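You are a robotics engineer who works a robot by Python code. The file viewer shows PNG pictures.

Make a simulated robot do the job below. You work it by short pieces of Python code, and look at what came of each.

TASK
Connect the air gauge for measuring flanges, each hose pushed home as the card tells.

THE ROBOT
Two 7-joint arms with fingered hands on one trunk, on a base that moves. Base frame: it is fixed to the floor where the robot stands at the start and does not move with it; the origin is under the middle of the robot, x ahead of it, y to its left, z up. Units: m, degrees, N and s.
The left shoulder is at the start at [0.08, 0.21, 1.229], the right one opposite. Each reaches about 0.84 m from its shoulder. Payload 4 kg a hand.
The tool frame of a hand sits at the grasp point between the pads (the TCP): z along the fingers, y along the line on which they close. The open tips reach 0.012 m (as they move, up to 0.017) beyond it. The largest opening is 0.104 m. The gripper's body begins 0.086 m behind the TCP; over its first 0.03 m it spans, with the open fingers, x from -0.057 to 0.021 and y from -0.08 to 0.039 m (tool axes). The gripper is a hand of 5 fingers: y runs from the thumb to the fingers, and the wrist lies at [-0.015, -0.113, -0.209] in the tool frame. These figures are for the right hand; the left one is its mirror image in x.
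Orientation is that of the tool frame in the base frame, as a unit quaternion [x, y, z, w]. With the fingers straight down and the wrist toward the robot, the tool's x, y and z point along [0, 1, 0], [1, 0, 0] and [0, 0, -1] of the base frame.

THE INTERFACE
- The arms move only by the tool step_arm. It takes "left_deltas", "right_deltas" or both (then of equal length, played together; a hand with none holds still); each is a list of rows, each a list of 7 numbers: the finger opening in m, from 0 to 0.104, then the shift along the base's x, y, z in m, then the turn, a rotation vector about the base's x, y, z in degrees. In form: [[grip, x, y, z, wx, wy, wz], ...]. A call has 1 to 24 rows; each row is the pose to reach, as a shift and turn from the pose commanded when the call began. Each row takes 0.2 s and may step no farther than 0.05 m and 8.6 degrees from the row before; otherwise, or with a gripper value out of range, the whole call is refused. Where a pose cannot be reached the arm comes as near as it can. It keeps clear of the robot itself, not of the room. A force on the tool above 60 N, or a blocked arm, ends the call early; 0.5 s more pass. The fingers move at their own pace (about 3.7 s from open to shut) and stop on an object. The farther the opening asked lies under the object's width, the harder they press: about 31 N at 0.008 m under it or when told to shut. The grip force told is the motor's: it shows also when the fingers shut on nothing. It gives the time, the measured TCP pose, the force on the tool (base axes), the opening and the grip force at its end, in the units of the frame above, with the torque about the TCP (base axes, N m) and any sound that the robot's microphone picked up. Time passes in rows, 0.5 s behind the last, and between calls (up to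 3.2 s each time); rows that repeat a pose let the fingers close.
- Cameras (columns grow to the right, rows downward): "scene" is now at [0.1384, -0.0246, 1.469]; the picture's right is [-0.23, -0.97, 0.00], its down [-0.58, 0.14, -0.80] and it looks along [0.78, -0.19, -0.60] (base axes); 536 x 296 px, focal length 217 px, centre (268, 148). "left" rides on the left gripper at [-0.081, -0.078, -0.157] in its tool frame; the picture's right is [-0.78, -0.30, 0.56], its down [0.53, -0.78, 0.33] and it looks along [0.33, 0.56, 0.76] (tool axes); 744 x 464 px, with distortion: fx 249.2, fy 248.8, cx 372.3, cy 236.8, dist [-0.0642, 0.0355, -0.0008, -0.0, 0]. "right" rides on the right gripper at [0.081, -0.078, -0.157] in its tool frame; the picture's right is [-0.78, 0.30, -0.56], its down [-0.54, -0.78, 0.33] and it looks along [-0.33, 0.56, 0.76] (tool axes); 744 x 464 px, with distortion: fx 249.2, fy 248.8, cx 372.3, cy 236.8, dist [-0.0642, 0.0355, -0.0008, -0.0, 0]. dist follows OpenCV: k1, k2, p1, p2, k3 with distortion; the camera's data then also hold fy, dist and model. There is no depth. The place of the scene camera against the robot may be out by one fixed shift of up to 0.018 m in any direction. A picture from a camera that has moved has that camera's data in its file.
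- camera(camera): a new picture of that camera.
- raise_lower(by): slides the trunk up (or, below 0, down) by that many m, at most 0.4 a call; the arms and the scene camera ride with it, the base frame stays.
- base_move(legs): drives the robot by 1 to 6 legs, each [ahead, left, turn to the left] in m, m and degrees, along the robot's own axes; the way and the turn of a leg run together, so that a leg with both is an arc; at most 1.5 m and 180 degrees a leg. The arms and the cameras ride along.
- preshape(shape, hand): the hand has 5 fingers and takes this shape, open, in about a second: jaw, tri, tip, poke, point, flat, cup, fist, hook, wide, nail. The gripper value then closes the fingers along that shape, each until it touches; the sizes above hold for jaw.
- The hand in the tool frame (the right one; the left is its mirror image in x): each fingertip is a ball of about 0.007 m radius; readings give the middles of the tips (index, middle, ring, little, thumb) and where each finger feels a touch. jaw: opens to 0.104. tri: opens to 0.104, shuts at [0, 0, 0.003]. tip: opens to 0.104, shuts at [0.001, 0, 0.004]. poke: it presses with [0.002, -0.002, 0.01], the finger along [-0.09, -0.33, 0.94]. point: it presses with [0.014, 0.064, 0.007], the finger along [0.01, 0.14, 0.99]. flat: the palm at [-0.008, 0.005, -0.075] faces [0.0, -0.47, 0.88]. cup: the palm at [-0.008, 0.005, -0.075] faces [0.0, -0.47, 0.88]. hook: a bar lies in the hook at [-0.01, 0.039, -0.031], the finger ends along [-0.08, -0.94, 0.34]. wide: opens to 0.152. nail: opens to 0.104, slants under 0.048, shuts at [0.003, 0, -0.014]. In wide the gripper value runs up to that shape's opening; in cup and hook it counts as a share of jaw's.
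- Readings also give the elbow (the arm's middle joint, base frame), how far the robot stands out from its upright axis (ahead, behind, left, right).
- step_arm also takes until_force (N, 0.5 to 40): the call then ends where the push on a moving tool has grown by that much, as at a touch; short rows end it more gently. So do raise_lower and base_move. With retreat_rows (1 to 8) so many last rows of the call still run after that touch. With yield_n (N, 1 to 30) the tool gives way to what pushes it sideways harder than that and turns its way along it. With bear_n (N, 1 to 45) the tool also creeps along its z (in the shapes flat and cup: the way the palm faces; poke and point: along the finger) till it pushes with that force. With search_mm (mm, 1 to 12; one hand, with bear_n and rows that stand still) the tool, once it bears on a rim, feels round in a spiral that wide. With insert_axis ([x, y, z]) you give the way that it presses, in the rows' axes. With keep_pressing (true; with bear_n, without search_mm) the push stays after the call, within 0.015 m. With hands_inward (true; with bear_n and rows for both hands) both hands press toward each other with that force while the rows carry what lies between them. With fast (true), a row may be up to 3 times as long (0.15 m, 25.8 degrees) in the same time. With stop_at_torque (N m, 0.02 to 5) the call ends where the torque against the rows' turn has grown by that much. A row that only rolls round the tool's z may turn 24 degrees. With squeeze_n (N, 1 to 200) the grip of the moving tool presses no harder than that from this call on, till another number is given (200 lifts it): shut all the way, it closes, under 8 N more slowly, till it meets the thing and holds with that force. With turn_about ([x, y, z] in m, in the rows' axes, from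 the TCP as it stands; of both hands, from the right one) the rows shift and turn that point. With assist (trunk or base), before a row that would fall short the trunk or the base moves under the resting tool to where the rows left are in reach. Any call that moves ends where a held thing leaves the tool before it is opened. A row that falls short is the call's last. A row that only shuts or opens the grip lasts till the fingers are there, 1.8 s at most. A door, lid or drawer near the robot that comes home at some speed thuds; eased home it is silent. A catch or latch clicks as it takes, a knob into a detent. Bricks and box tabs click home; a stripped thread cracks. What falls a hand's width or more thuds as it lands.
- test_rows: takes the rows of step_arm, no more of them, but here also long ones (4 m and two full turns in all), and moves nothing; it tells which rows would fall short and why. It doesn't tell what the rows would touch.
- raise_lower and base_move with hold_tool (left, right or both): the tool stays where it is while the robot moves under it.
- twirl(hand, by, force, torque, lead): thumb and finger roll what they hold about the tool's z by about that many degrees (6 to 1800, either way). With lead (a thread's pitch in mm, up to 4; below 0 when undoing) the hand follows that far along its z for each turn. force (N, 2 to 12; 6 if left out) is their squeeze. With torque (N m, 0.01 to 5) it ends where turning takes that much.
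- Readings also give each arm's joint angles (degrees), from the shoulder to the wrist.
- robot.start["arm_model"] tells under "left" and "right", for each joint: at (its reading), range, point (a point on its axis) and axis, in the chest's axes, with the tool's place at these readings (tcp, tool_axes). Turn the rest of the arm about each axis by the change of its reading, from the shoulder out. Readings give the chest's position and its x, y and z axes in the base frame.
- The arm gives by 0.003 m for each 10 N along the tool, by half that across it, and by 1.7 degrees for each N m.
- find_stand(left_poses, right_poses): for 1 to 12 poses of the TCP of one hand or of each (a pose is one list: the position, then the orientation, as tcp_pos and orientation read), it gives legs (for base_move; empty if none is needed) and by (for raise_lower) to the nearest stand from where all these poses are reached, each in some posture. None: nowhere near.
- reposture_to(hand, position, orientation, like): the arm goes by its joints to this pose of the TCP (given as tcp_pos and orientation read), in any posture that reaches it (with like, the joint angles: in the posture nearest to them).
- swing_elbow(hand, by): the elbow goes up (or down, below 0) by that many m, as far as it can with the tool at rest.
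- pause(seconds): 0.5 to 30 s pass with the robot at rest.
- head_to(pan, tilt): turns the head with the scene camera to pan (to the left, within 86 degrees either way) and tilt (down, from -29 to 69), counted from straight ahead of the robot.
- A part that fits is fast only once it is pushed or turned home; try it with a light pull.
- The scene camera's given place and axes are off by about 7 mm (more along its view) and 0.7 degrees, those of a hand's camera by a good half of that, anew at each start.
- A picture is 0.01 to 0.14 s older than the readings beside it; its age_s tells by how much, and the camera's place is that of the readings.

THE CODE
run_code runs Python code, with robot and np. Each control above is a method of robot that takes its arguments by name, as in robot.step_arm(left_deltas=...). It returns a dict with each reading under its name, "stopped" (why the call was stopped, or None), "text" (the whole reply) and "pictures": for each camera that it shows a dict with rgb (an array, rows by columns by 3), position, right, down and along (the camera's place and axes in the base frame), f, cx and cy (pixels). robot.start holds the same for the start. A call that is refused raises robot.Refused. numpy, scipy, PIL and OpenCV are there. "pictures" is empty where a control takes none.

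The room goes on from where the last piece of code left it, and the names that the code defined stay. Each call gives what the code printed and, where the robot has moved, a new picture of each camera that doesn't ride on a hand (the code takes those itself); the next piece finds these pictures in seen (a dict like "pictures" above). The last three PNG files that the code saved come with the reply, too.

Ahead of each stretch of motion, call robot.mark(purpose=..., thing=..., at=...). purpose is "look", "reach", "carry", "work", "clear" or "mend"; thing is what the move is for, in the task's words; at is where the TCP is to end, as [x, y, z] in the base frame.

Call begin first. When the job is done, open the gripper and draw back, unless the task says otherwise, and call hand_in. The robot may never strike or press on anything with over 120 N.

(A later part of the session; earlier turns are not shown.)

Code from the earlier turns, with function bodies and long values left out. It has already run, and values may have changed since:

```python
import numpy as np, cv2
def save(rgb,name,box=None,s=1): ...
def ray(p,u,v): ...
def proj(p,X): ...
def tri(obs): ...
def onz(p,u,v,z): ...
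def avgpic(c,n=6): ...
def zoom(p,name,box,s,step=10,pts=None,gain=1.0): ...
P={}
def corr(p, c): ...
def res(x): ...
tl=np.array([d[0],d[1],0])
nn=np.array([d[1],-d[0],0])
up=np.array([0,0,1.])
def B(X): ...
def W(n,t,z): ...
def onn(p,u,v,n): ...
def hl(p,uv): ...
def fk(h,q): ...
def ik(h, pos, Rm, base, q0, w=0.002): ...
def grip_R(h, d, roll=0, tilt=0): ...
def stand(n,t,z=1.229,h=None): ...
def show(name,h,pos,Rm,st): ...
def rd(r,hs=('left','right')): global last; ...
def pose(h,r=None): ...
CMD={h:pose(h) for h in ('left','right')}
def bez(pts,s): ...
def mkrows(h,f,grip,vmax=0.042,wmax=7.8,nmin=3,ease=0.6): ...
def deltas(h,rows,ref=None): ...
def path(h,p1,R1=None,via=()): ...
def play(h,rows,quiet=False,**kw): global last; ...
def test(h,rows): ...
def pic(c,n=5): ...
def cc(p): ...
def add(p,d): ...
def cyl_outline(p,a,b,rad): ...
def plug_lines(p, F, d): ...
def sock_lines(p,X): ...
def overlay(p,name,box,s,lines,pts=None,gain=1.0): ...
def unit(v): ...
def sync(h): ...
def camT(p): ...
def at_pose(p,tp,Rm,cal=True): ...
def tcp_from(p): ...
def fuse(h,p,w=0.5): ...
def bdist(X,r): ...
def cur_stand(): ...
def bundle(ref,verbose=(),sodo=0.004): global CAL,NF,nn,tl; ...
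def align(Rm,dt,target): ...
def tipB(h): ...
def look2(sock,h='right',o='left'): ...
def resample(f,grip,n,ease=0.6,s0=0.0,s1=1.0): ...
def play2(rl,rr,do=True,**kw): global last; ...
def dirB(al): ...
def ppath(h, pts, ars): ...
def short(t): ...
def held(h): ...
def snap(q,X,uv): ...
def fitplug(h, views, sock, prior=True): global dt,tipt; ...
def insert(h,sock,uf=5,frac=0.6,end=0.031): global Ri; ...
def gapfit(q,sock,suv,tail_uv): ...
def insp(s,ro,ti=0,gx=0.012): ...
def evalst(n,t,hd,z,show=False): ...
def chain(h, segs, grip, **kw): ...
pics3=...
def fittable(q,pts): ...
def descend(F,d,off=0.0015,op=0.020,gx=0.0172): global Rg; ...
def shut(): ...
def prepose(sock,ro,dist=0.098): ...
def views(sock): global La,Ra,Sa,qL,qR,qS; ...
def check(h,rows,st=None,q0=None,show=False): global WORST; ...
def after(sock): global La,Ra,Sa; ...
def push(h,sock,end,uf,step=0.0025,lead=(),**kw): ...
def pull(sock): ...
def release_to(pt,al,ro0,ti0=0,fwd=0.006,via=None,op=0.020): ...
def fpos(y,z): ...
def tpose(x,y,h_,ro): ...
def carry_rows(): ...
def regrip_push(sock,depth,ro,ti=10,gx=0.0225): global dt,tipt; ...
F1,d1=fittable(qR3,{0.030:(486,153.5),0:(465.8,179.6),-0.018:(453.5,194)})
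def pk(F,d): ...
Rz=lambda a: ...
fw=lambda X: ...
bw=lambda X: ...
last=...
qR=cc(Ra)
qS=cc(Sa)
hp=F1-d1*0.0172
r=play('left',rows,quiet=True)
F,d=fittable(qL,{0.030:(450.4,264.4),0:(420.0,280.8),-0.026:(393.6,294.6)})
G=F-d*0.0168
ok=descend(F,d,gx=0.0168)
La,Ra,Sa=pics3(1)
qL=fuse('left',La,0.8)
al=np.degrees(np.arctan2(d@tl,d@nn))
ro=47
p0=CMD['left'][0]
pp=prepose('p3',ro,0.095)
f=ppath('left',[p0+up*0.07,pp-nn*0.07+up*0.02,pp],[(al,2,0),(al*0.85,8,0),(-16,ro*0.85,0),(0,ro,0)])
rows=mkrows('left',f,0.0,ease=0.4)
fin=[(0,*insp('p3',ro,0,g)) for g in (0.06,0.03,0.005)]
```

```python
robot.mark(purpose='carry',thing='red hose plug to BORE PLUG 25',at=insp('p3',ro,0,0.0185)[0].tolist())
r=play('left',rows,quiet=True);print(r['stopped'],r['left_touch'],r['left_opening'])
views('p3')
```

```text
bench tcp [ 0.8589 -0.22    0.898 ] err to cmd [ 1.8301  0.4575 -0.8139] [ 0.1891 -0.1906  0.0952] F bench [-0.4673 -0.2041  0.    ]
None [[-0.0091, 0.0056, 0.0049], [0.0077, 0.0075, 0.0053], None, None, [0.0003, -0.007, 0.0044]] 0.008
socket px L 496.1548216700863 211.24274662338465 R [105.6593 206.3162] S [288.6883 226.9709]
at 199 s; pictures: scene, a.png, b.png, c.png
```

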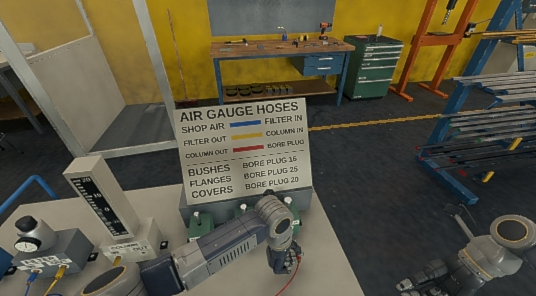

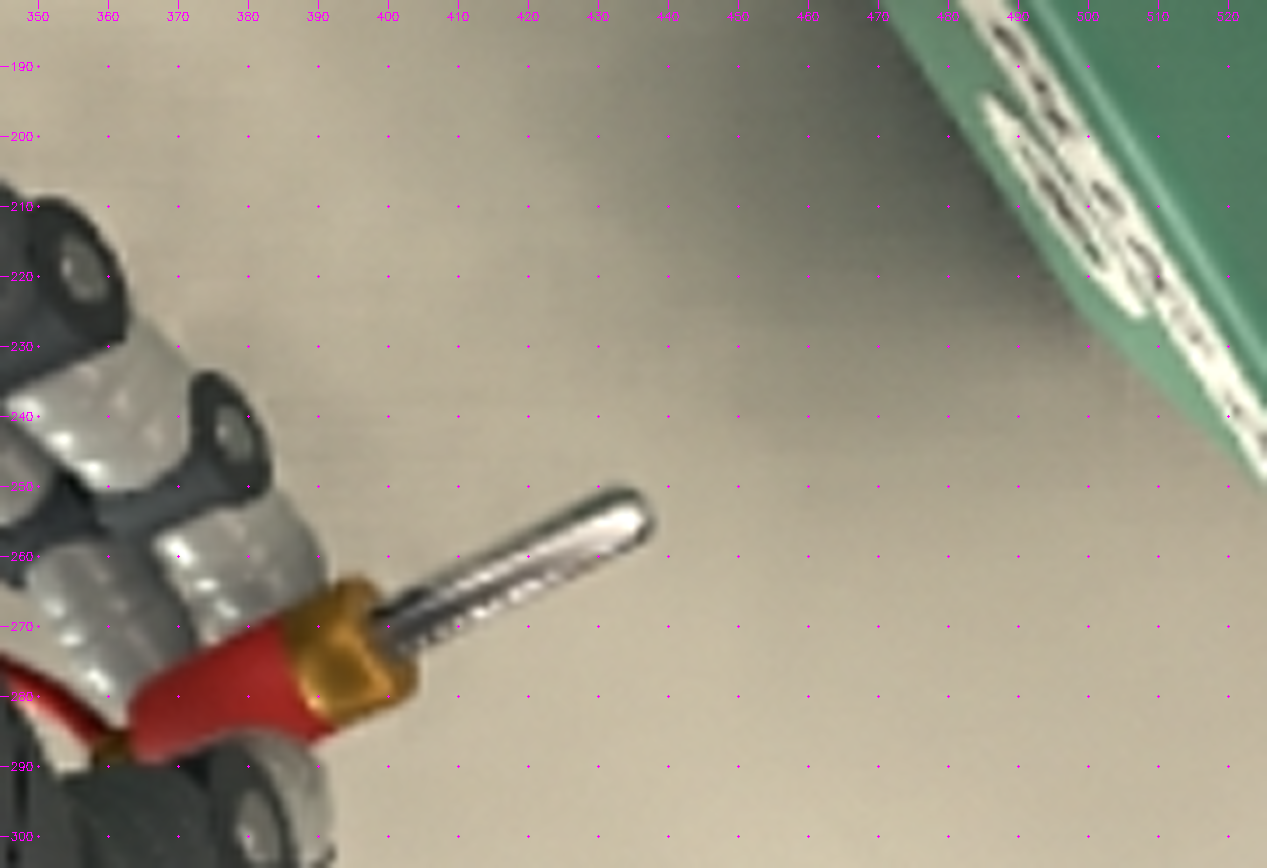

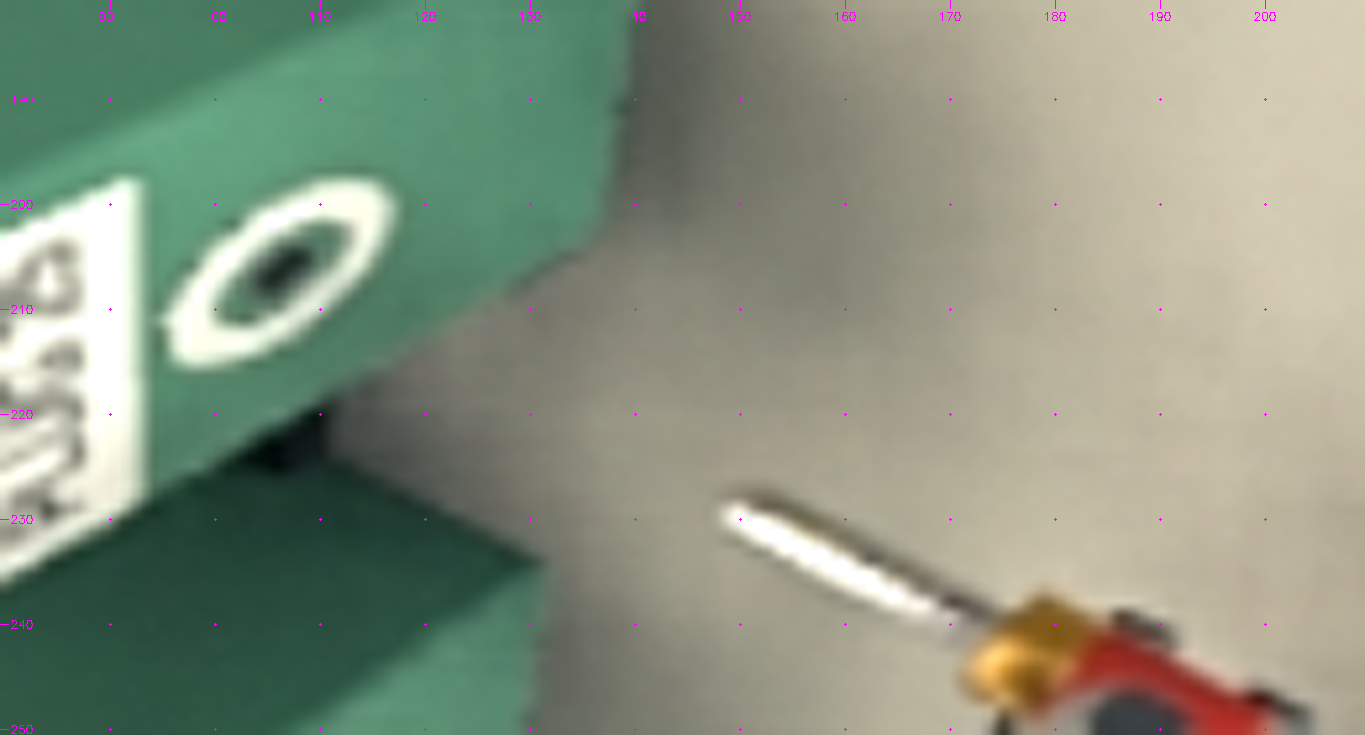

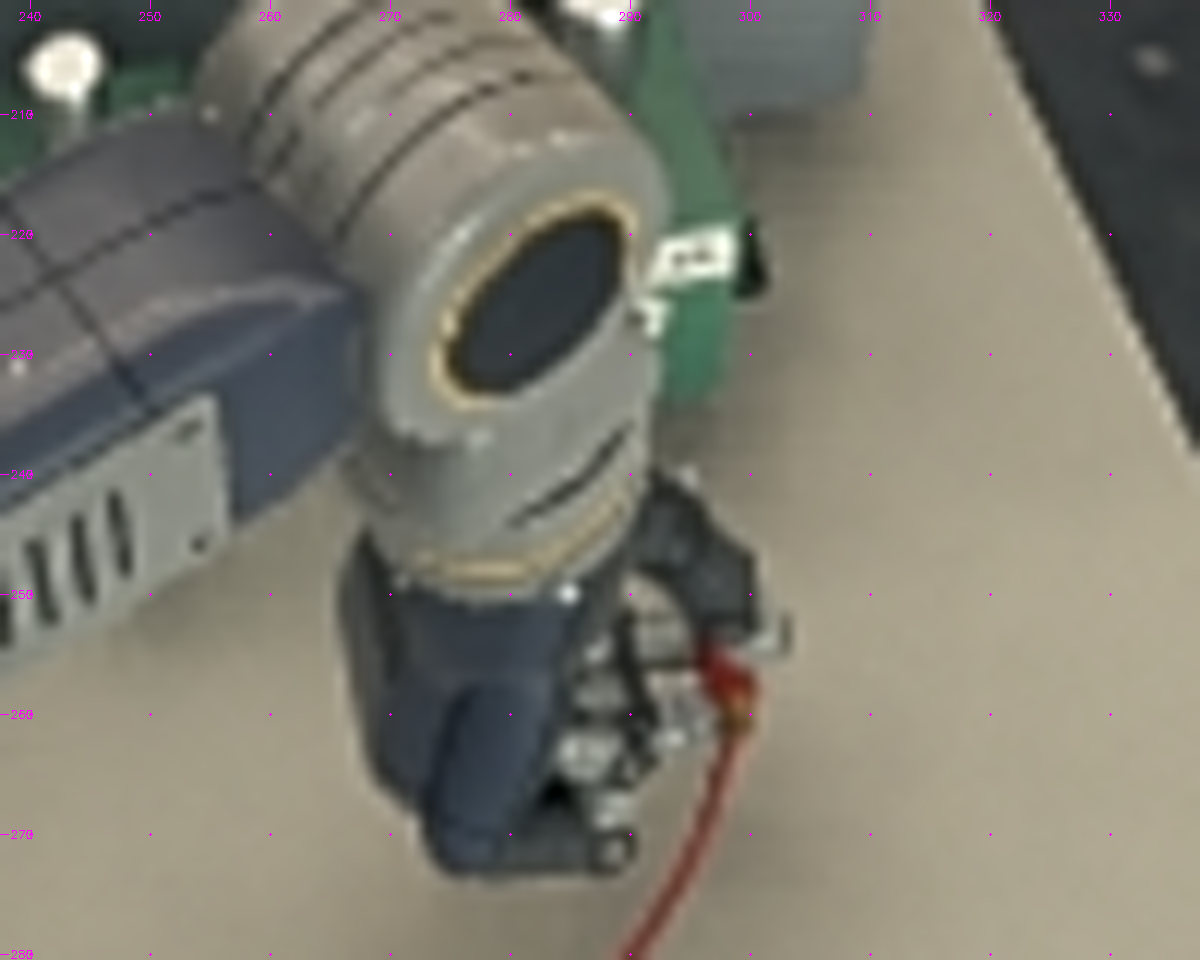

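```python
keep=CMD['left']
qs,F,d=fitplug('left',[(qL,(496.2,209.7),{0.030:(436.9,253.2),0:(399.7,271.2)}),(qR,(106.3,206.4),{0.030:(148.7,228.2),0:(175.0,241.0)})],'p3')
qs.append(qS)
overlay(La,'a.png',(350,180,530,300),7,sock_lines(qs[0],P['p3'])+plug_lines(qs[0],F,d),gain=1.1)
overlay(Ra,'b.png',(85,190,225,275),9,plug_lines(qs[1],F,d)+sock_lines(qs[1],P['p3']),gain=1.1)
```

```text
cam shift [-0.5266 -0.7632  0.2297]
cam shift [ 0.3818 -0.0183  0.2703]
res [ 0.8 -0.6 -0.2  0.6 -0.2 -0.   0.8  1.   0.7  0.3 -0.9 -0.1]
tool F [-0.0189 -0.0017  0.0053] dir [-0.9962 -0.0868 -0.0027] tip [-0.0488 -0.0043  0.0052] | tip-socket [-0.0453 -0.0035  0.0025] dir bench [ 0.9962 -0.0569  0.0666]
at 199 s; pictures: a.png, b.png
```

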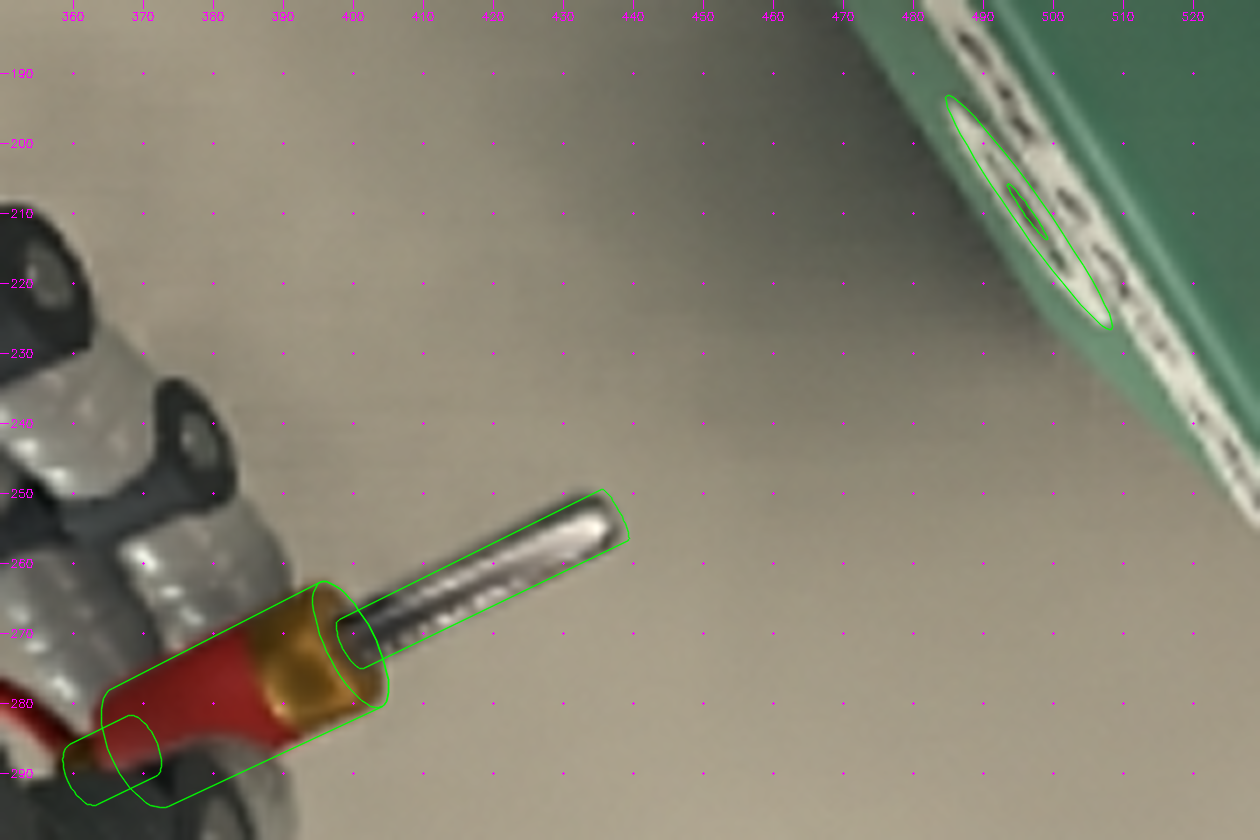

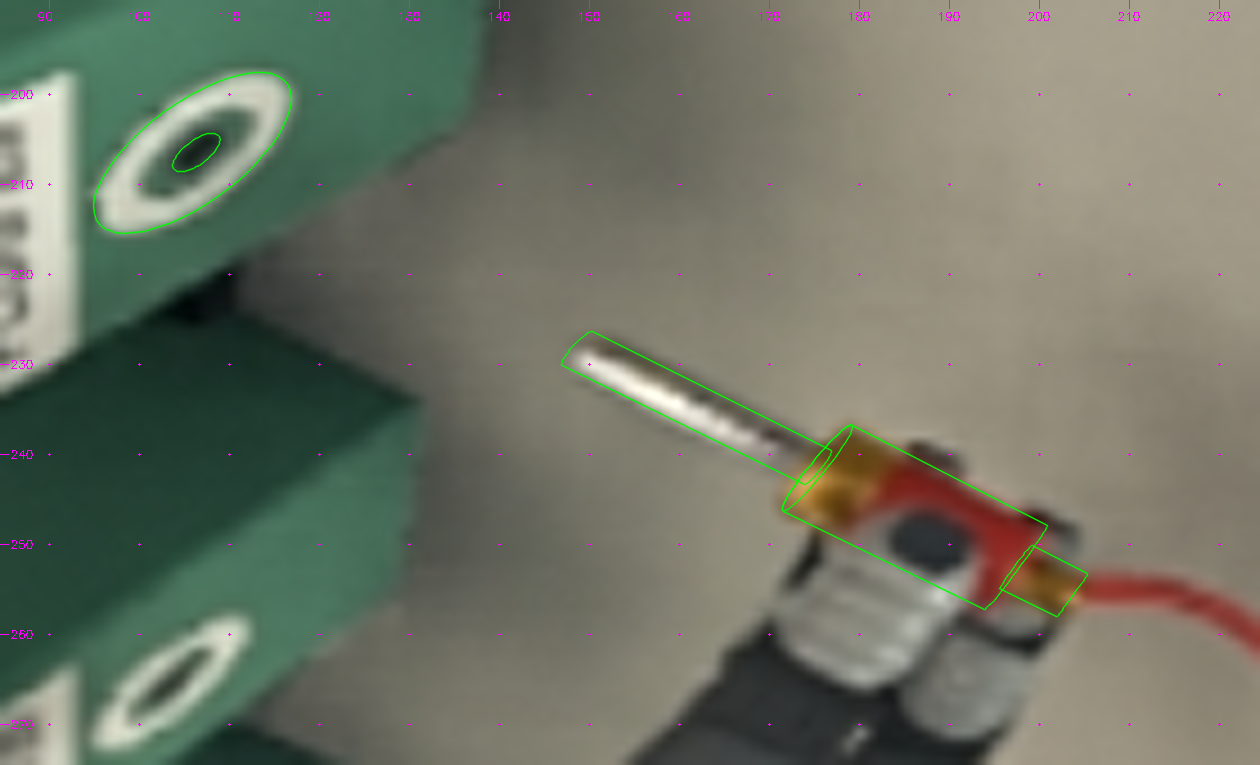

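```python
robot.mark(purpose='work',thing='red hose plug into BORE PLUG 25',at=insp('p3',ro,0,0.019)[0].tolist())
r=insert('left','p3');after('p3')
p0,Rm=CMD['left'];check('left',[(0,p0+nn*0.022,Rm)])
```

```text
stopped: stopped in row 12 (left hand): the force on the tool changed by as much as was asked; the commanded pose now lies on the row's line, as far along as the tool got
time: 202.4
left_tcp_pos: [0.8506, -0.4106, 0.8969]
left_orientation: [0.074, 0.914, -0.395, -0.05]
left_force: [2.1, -0.6, 0.1]
left_torque: [-0.04, -0.03, 0.0]
left_opening: 0.0073
left_gripper_force: 12.0
left_shape: tri
left_fingertips: [[-0.0091, 0.0108, 0.0039], [0.0078, 0.0105, 0.0036], [0.0257, -0.0044, -0.0642], [0.0372, -0.0064, -0.0703], [0.0006, -0.0121, 0.0021]]
left_touch: [[-0.0089, 0.0059, 0.0046], [0.0079, 0.0073, 0.0047], -, -, [-0.0016, -0.007, 0.0043]]
left_joint angles: [-18.0, 65.7, -67.7, 41.2, 65.0, -78.1, 144.5]
left_elbow: [0.7459, -0.0522, 1.1369]
left joints allow a turn about the tool's z of: [200.0, -30.0]
trunk travel left (down, up): [-0.644, 0.196]
robot x, y, heading: [0.3812, -0.1354, -10.1]
stands out: [0.551, 0.27, 0.289, 0.605]
chest position: [0.3859, -0.1375, 1.2687]
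chest axes: [[0.9853, -0.171, -0.0026], [0.171, 0.9853, 0.0019], [0.0022, -0.0023, 1.0]]
head pan, tilt: [-13.4, 36.6]
stopped in row 12 (left hand): the force on the tool changed by as much as was asked; the commanded pose now lies on the row's line, as far along as the tool got
bench tcp [ 0.9185 -0.2202  0.8969] err to cmd [0. 0. 0.] [0. 0. 0.] F bench [ 2.1796 -0.1394  0.1   ]
tip rel socket [ 0.0152 -0.001  -0.0008]
{'cam': (0.022, 'card0', 0), 'wrist': (0.049, 'pin3', 0), 'palm': (0.032, 'pin3', 0), 'knuckle': (0.025, 'g2', 0), 'pip': (0.005, 'g3', 0), 'little': (0.049, 'g3', 0)} q [-22.  68. -66.  31.  67. -77. 138.] 0.0
at 202 s; pictures: scene, a.png, b.png, c.png
```

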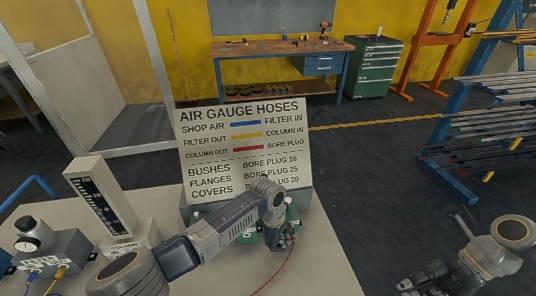

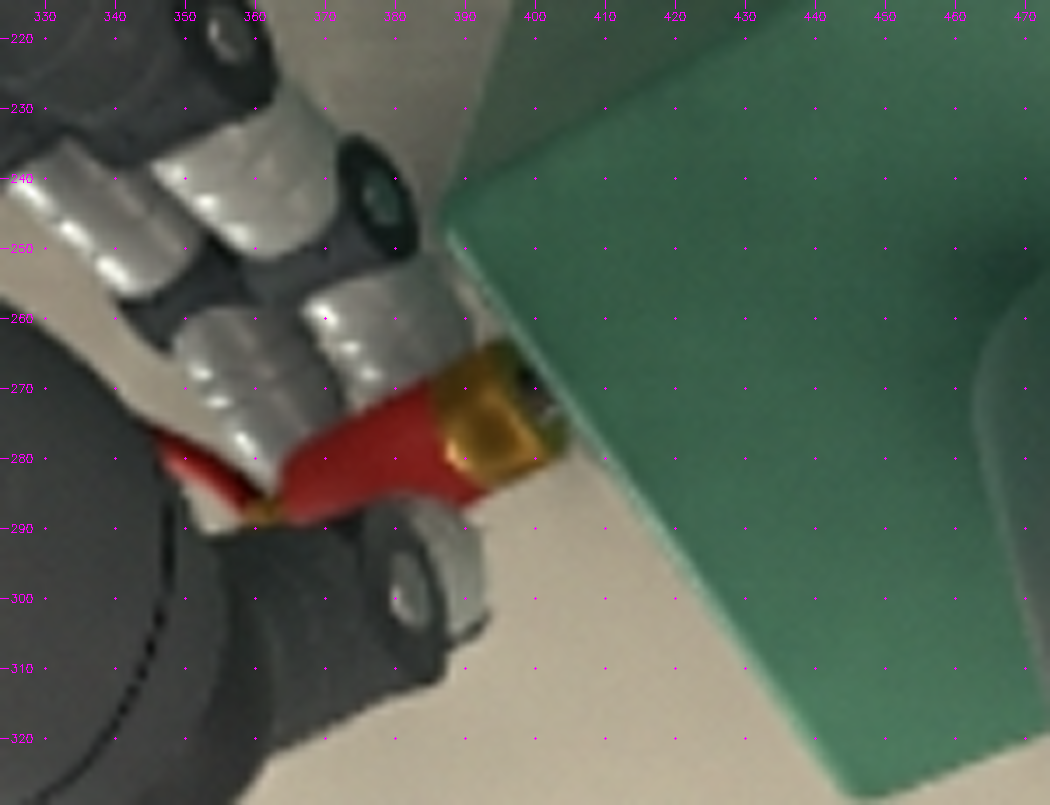

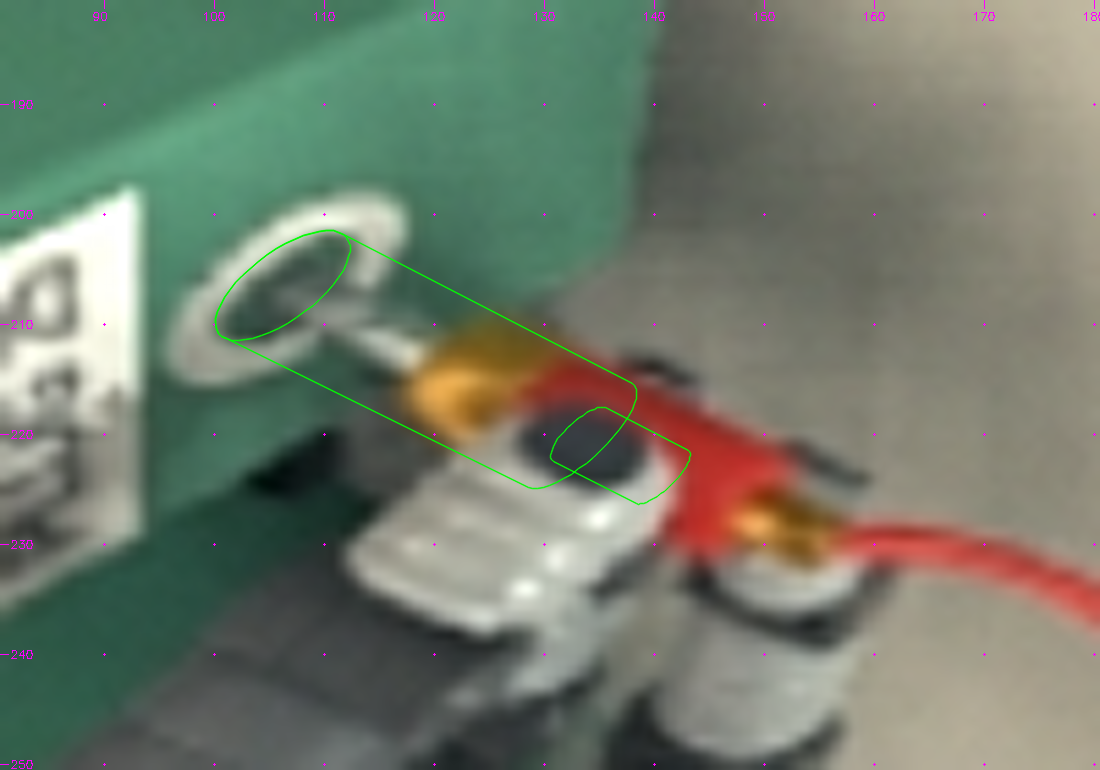

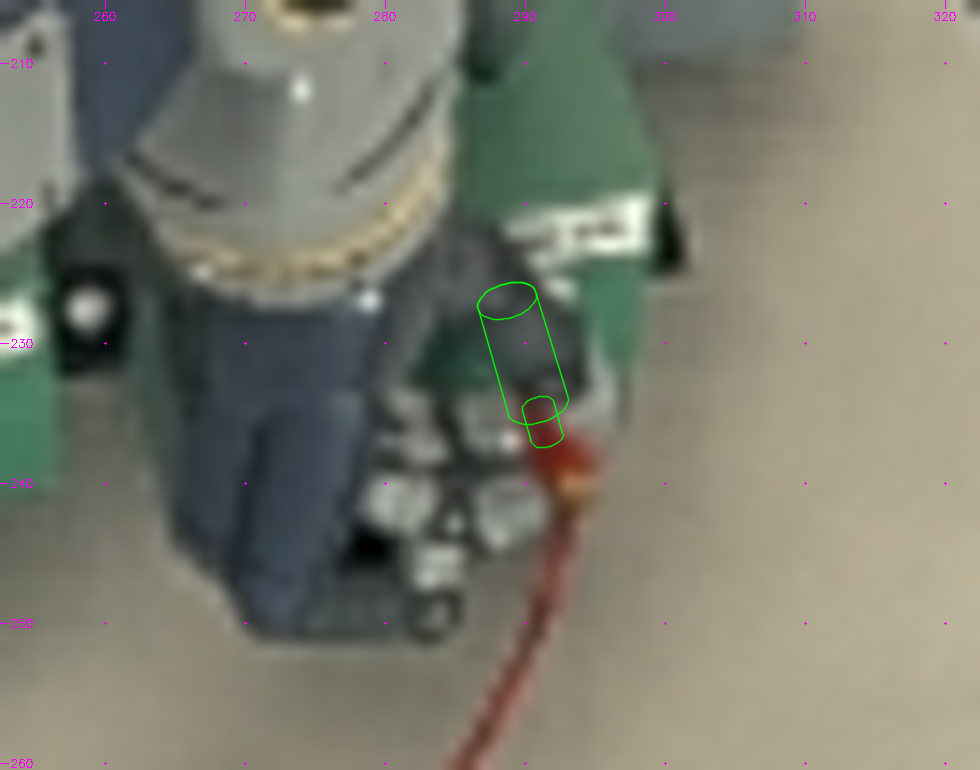

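```python
robot.mark(purpose='work',thing='red hose plug into BORE PLUG 25',at=(CMD['left'][0]+nn*0.017).tolist())
r=push('left','p3',0.044,27,lead=(0.0005,0.001,0.0015,0.0025),squeeze_n=24);after('p3')
```

```text
stopped: None
time: 205.8
left_tcp_pos: [0.8664, -0.4129, 0.8976]
left_orientation: [0.075, 0.915, -0.392, -0.061]
left_force: [-17.5, 7.4, 3.5]
left_torque: [0.03, 0.1, 0.02]
left_opening: 0.0049
left_gripper_force: 24.0
left_shape: tri
left_fingertips: [[-0.0077, 0.0095, 0.0046], [0.0117, 0.0099, 0.0046], [0.0257, -0.0044, -0.0642], [0.0372, -0.0064, -0.0703], [0.0021, -0.0116, 0.0028]]
left_touch: [[-0.0066, 0.0058, 0.0049], [0.0101, 0.0075, 0.0043], -, -, [0.0011, -0.0069, 0.0037]]
left_joint angles: [-22.1, 68.3, -65.1, 29.9, 67.2, -77.6, 137.1]
left_elbow: [0.7428, -0.0752, 1.1498]
left joints allow a turn about the tool's z of: [180.0, -10.0]
trunk travel left (down, up): [-0.644, 0.196]
robot x, y, heading: [0.3811, -0.1353, -10.2]
stands out: [0.574, 0.27, 0.293, 0.605]
chest position: [0.3799, -0.137, 1.2687]
chest axes: [[0.9852, -0.1713, 0.0018], [0.1713, 0.9852, 0.0012], [-0.002, -0.0009, 1.0]]
head pan, tilt: [-13.4, 36.6]
heard: snap
bench tcp [ 0.9344 -0.2191  0.8976] err to cmd [-12.5675   2.7153  -0.4176] [ 0.2439  0.787  -0.3914] F bench [-18.6738   3.5071   3.5   ]
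tip rel socket [ 0.0311 -0.0004 -0.0011]
at 206 s; pictures: scene, a.png, b.png, c.png
```

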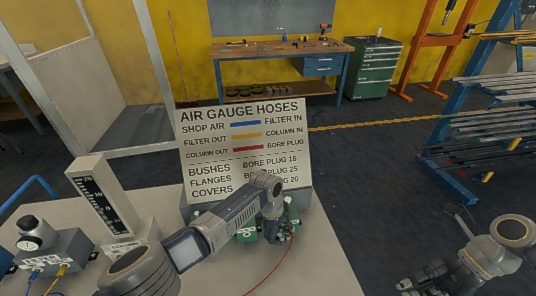

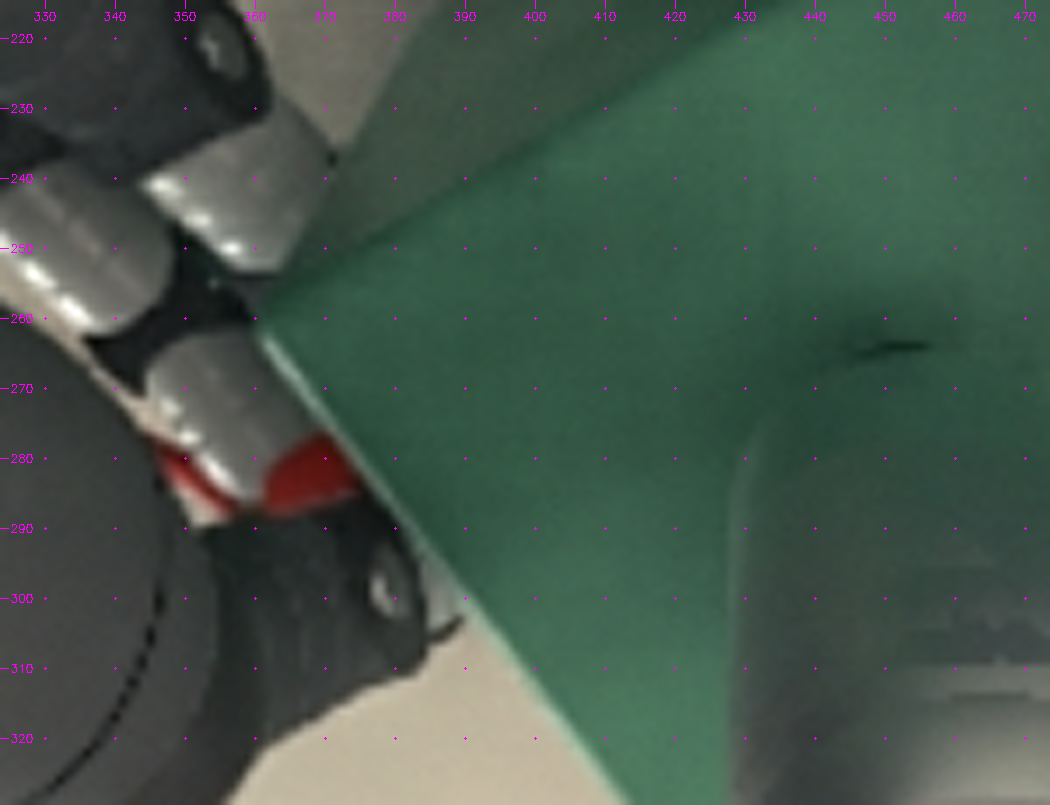

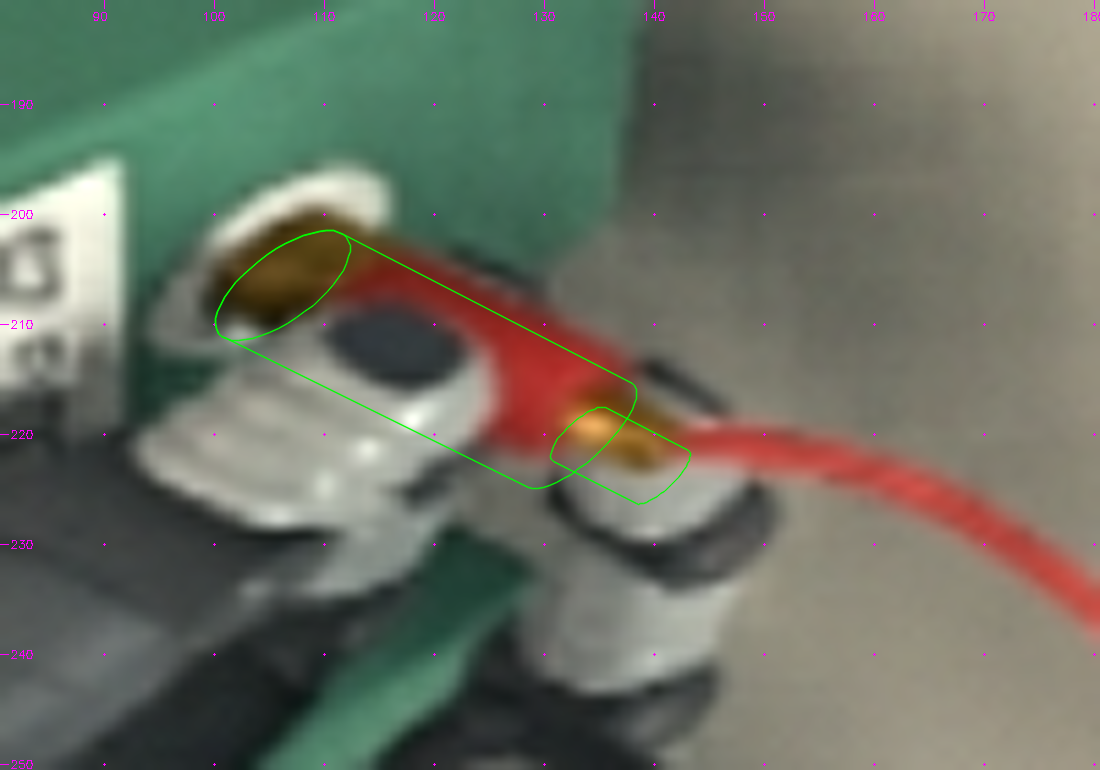

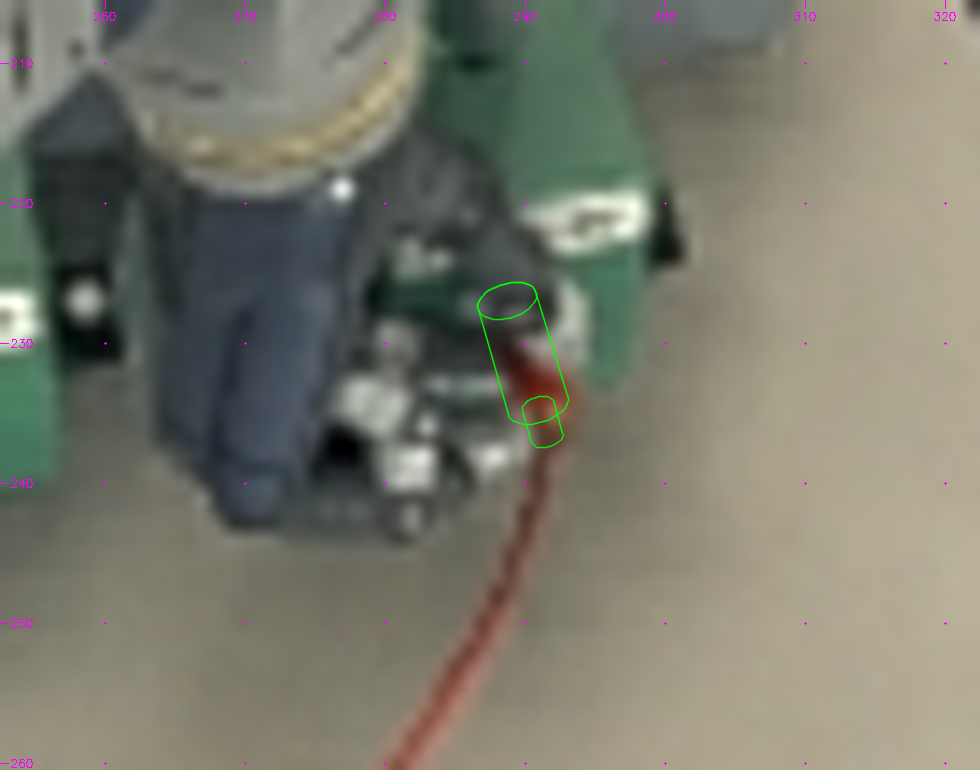

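```python
p0,Rm=CMD['left'];tot=0.019
robot.mark(purpose='work',thing='red hose plug in BORE PLUG 25 (light pull check)',at=(p0-nn*tot).tolist())
r=play('left',[(0.0,p0-nn*tot*s,Rm) for s in (0.35,0.65,0.87,1,1)],squeeze_n=14,quiet=True)
print(r['stopped'],[l for l in r['text'].split('\n') if 'heard' in l or 'mean' in l],r['left_touch'],r['left_opening'])
La,Ra,Sa=pics3(2);qR=cc(Ra)
overlay(Ra,'a.png',(81,181,181,251),11,plug_lines(qs[1],P['p3'],nn)[1:],gain=1.4)
overlay(Ra,'b.png',(170,240,320,380),7,[],gain=1.2)
```

```text
bench tcp [ 0.9309 -0.218   0.8977] err to cmd [ 2.7974  0.4727 -0.3176] [-0.4156 -0.3315  0.3812] F bench [ 6.5348 -1.3403  3.9   ]
None [] [[-0.0088, 0.0046, 0.0051], [0.0064, 0.0051, 0.0052], None, None, [-0.0023, -0.0076, 0.005]] 0.0044
at 207 s; pictures: scene, a.png, b.png
```

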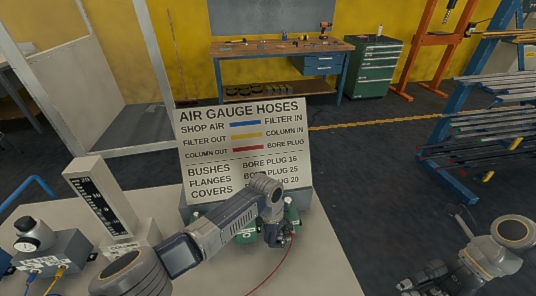

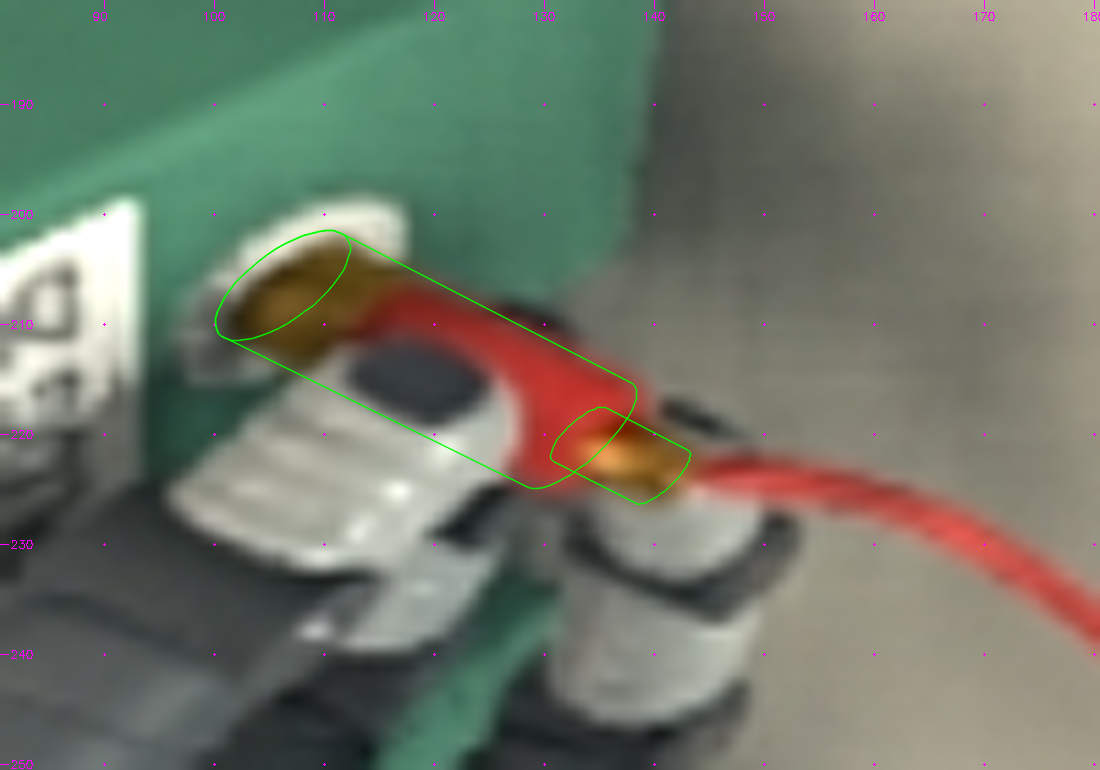

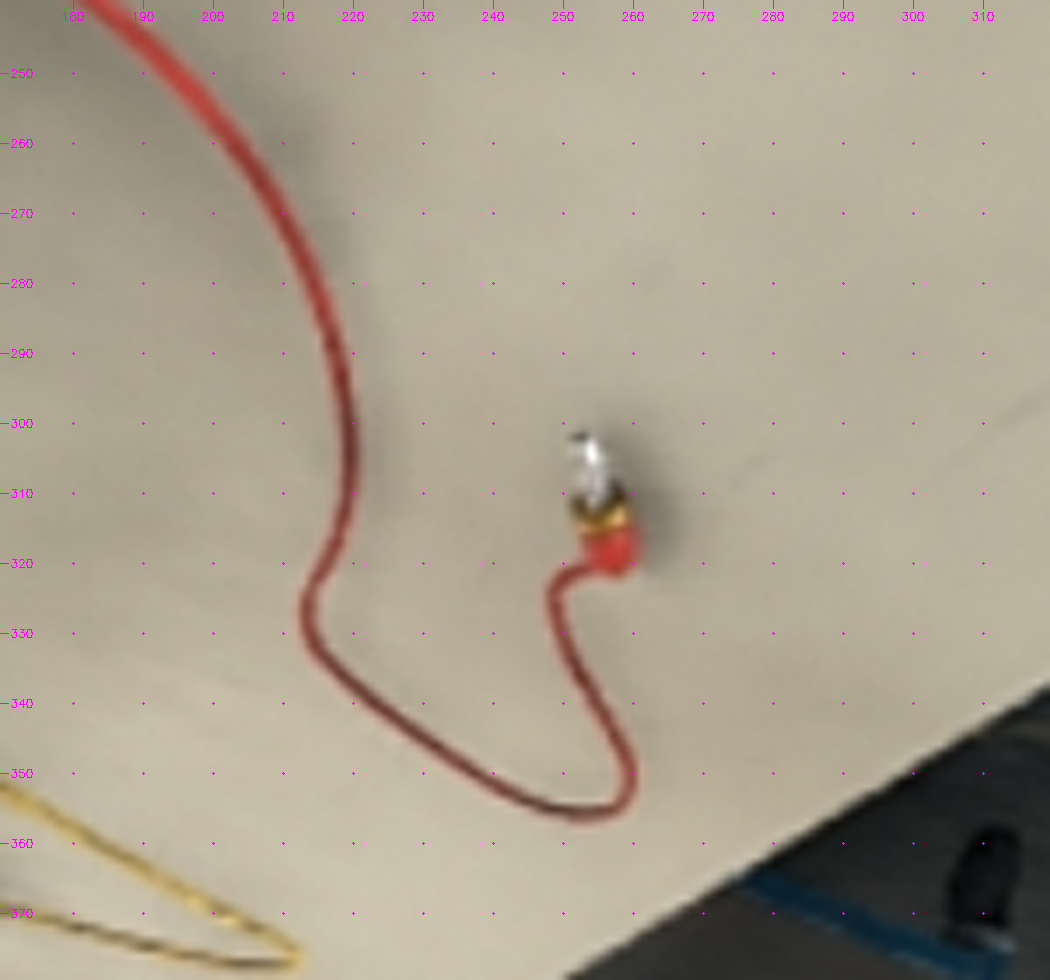

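```python
F2,d2=fittable(qR,{0.030:(252.8,303),0:(255.0,311.2),-0.025:(256.8,317.8)})
al=np.degrees(np.arctan2(d2@tl,d2@nn));hp=F2-d2*0.0172;hp[2]=0.91
rows=release_to(hp,al,47,fwd=0.004)
check('left',rows,show=True);t=test('left',rows);check('left',rows[4:])
if 'every row' in t['text'] and WORST>0.012:
    robot.mark(purpose='clear',thing='red hose plug in BORE PLUG 25',at=rows[3][1].tolist())
    r=play('left',rows[:4],squeeze_n=12,quiet=True);print(r['stopped'],r['left_opening'],r.get('left_touch'))
    if not r['stopped']:
        robot.mark(purpose='reach',thing='free end of the red hose',at=[hp[0],hp[1],0.862])
        r=play('left',rows[4:],quiet=True);print(r['stopped'],[l for l in r['text'].split('\n') if 'heard' in l])
    La,Ra,Sa=pics3(2);qL=fuse('left',La,0.8)
    overlay(La,'a.png',(310,230,460,340),8,plug_lines(qL,F2,d2),gain=1.1)
    save(La['rgb'],'b.png',s=1.6)
```

```text
F [ 0.7333 -0.0842  0.858 ] alpha -60.1 res [-2.6  0.5  2.2]
0 [ 0.9323 -0.2191  0.898 ] [-20.  67. -65.  34.  66. -78. 140.] 0.0
1 [ 0.9323 -0.2191  0.898 ] [-20.  67. -65.  34.  66. -78. 140.] 0.0
2 [ 0.9303 -0.2147  0.9021] [-19.  67. -66.  37.  65. -79. 141.] 0.0
3 [ 0.9243 -0.206   0.9103] [-16.  66. -66.  42.  65. -81. 143.] 0.0
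4 [ 0.9123 -0.2038  0.9188] [-14.  66. -67.  48.  64. -82. 146.] 0.0
5 [ 0.8988 -0.2016  0.9273] [-12.  65. -67.  53.  64. -85. 148.] 0.0
6 [ 0.8841 -0.1991  0.9353] [-11.  65. -68.  57.  63. -87. 149.] 0.0
7 [ 0.8687 -0.1961  0.9424] [-10.  65. -69.  61.  63. -90. 149.] 0.0
8 [ 0.8529 -0.1925  0.9481] [-10.  66. -70.  64.  64. -92. 149.] 0.0
9 [ 0.8368 -0.1878  0.952 ] [-10.  66. -72.  67.  64. -95. 148.] 0.0
10 [ 0.8209 -0.1816  0.9541] [-10.  67. -73.  70.  63. -98. 146.] 0.0
11 [ 0.8054 -0.1738  0.954 ] [ -10.   68.  -76.   73.   63. -100.  144.] 0.0
12 [ 0.7906 -0.1639  0.952 ] [ -11.   68.  -78.   76.   62. -102.  142.] 0.0
13 [ 0.7766 -0.1519  0.948 ] [ -10.   69.  -82.   80.   60. -104.  141.] 0.0
14 [ 0.7637 -0.1378  0.9422] [ -10.   69.  -86.   84.   58. -106.  139.] 0.0
15 [ 0.752  -0.1219  0.9351] [  -9.   69.  -90.   89.   55. -107.  139.] 0.0
16 [ 0.7415 -0.1047  0.927 ] [  -8.   69.  -95.   94.   52. -107.  139.] 0.0
17 [ 0.7324 -0.0868  0.9185] [  -7.   69. -101.   99.   48. -108.  140.] 0.0
18 [ 0.7248 -0.0693  0.91  ] [  -7.   69. -106.  103.   44. -108.  141.] 0.0
{'cam': (0.025, 'card0', 1), 'palm': (0.038, 'pin3', 1), 'knuckle': (0.019, 'g2', 3), 'pip': (0.008, 'g3', 0)} q [  -7.   69. -106.  103.   44. -108.  141.] 0.0
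19 rows; every row is in reach
left fingertips at the last pose, as now bent (base frame): [[0.703, -0.228, 0.905], [0.696, -0.209, 0.905], [0.682, -0.198, 0.974], [0.676, -0.187, 0.979], [0.68, -0.227, 0.906]]
{'knuckle': (0.028, 'g2', 0), 'pip': (0.033, 'g3', 0)} q [  -7.   69. -106.  103.   44. -108.  141.] 0.0
bench tcp [ 0.9204 -0.2056  0.9092] err to cmd [-3.7045  1.2042 -1.139 ] [-0.039  -0.1537  0.2814] F bench [-0.2506 -0.2593 -1.    ]
None 0.023 None
bench tcp [ 0.7232 -0.0708  0.9091] err to cmd [-1.8432 -1.2131 -0.9   ] [-0.4068  0.3975  0.0776] F bench [-0.7352  0.5563  0.5   ]
None []
at 211 s; pictures: scene, a.png, b.png
```

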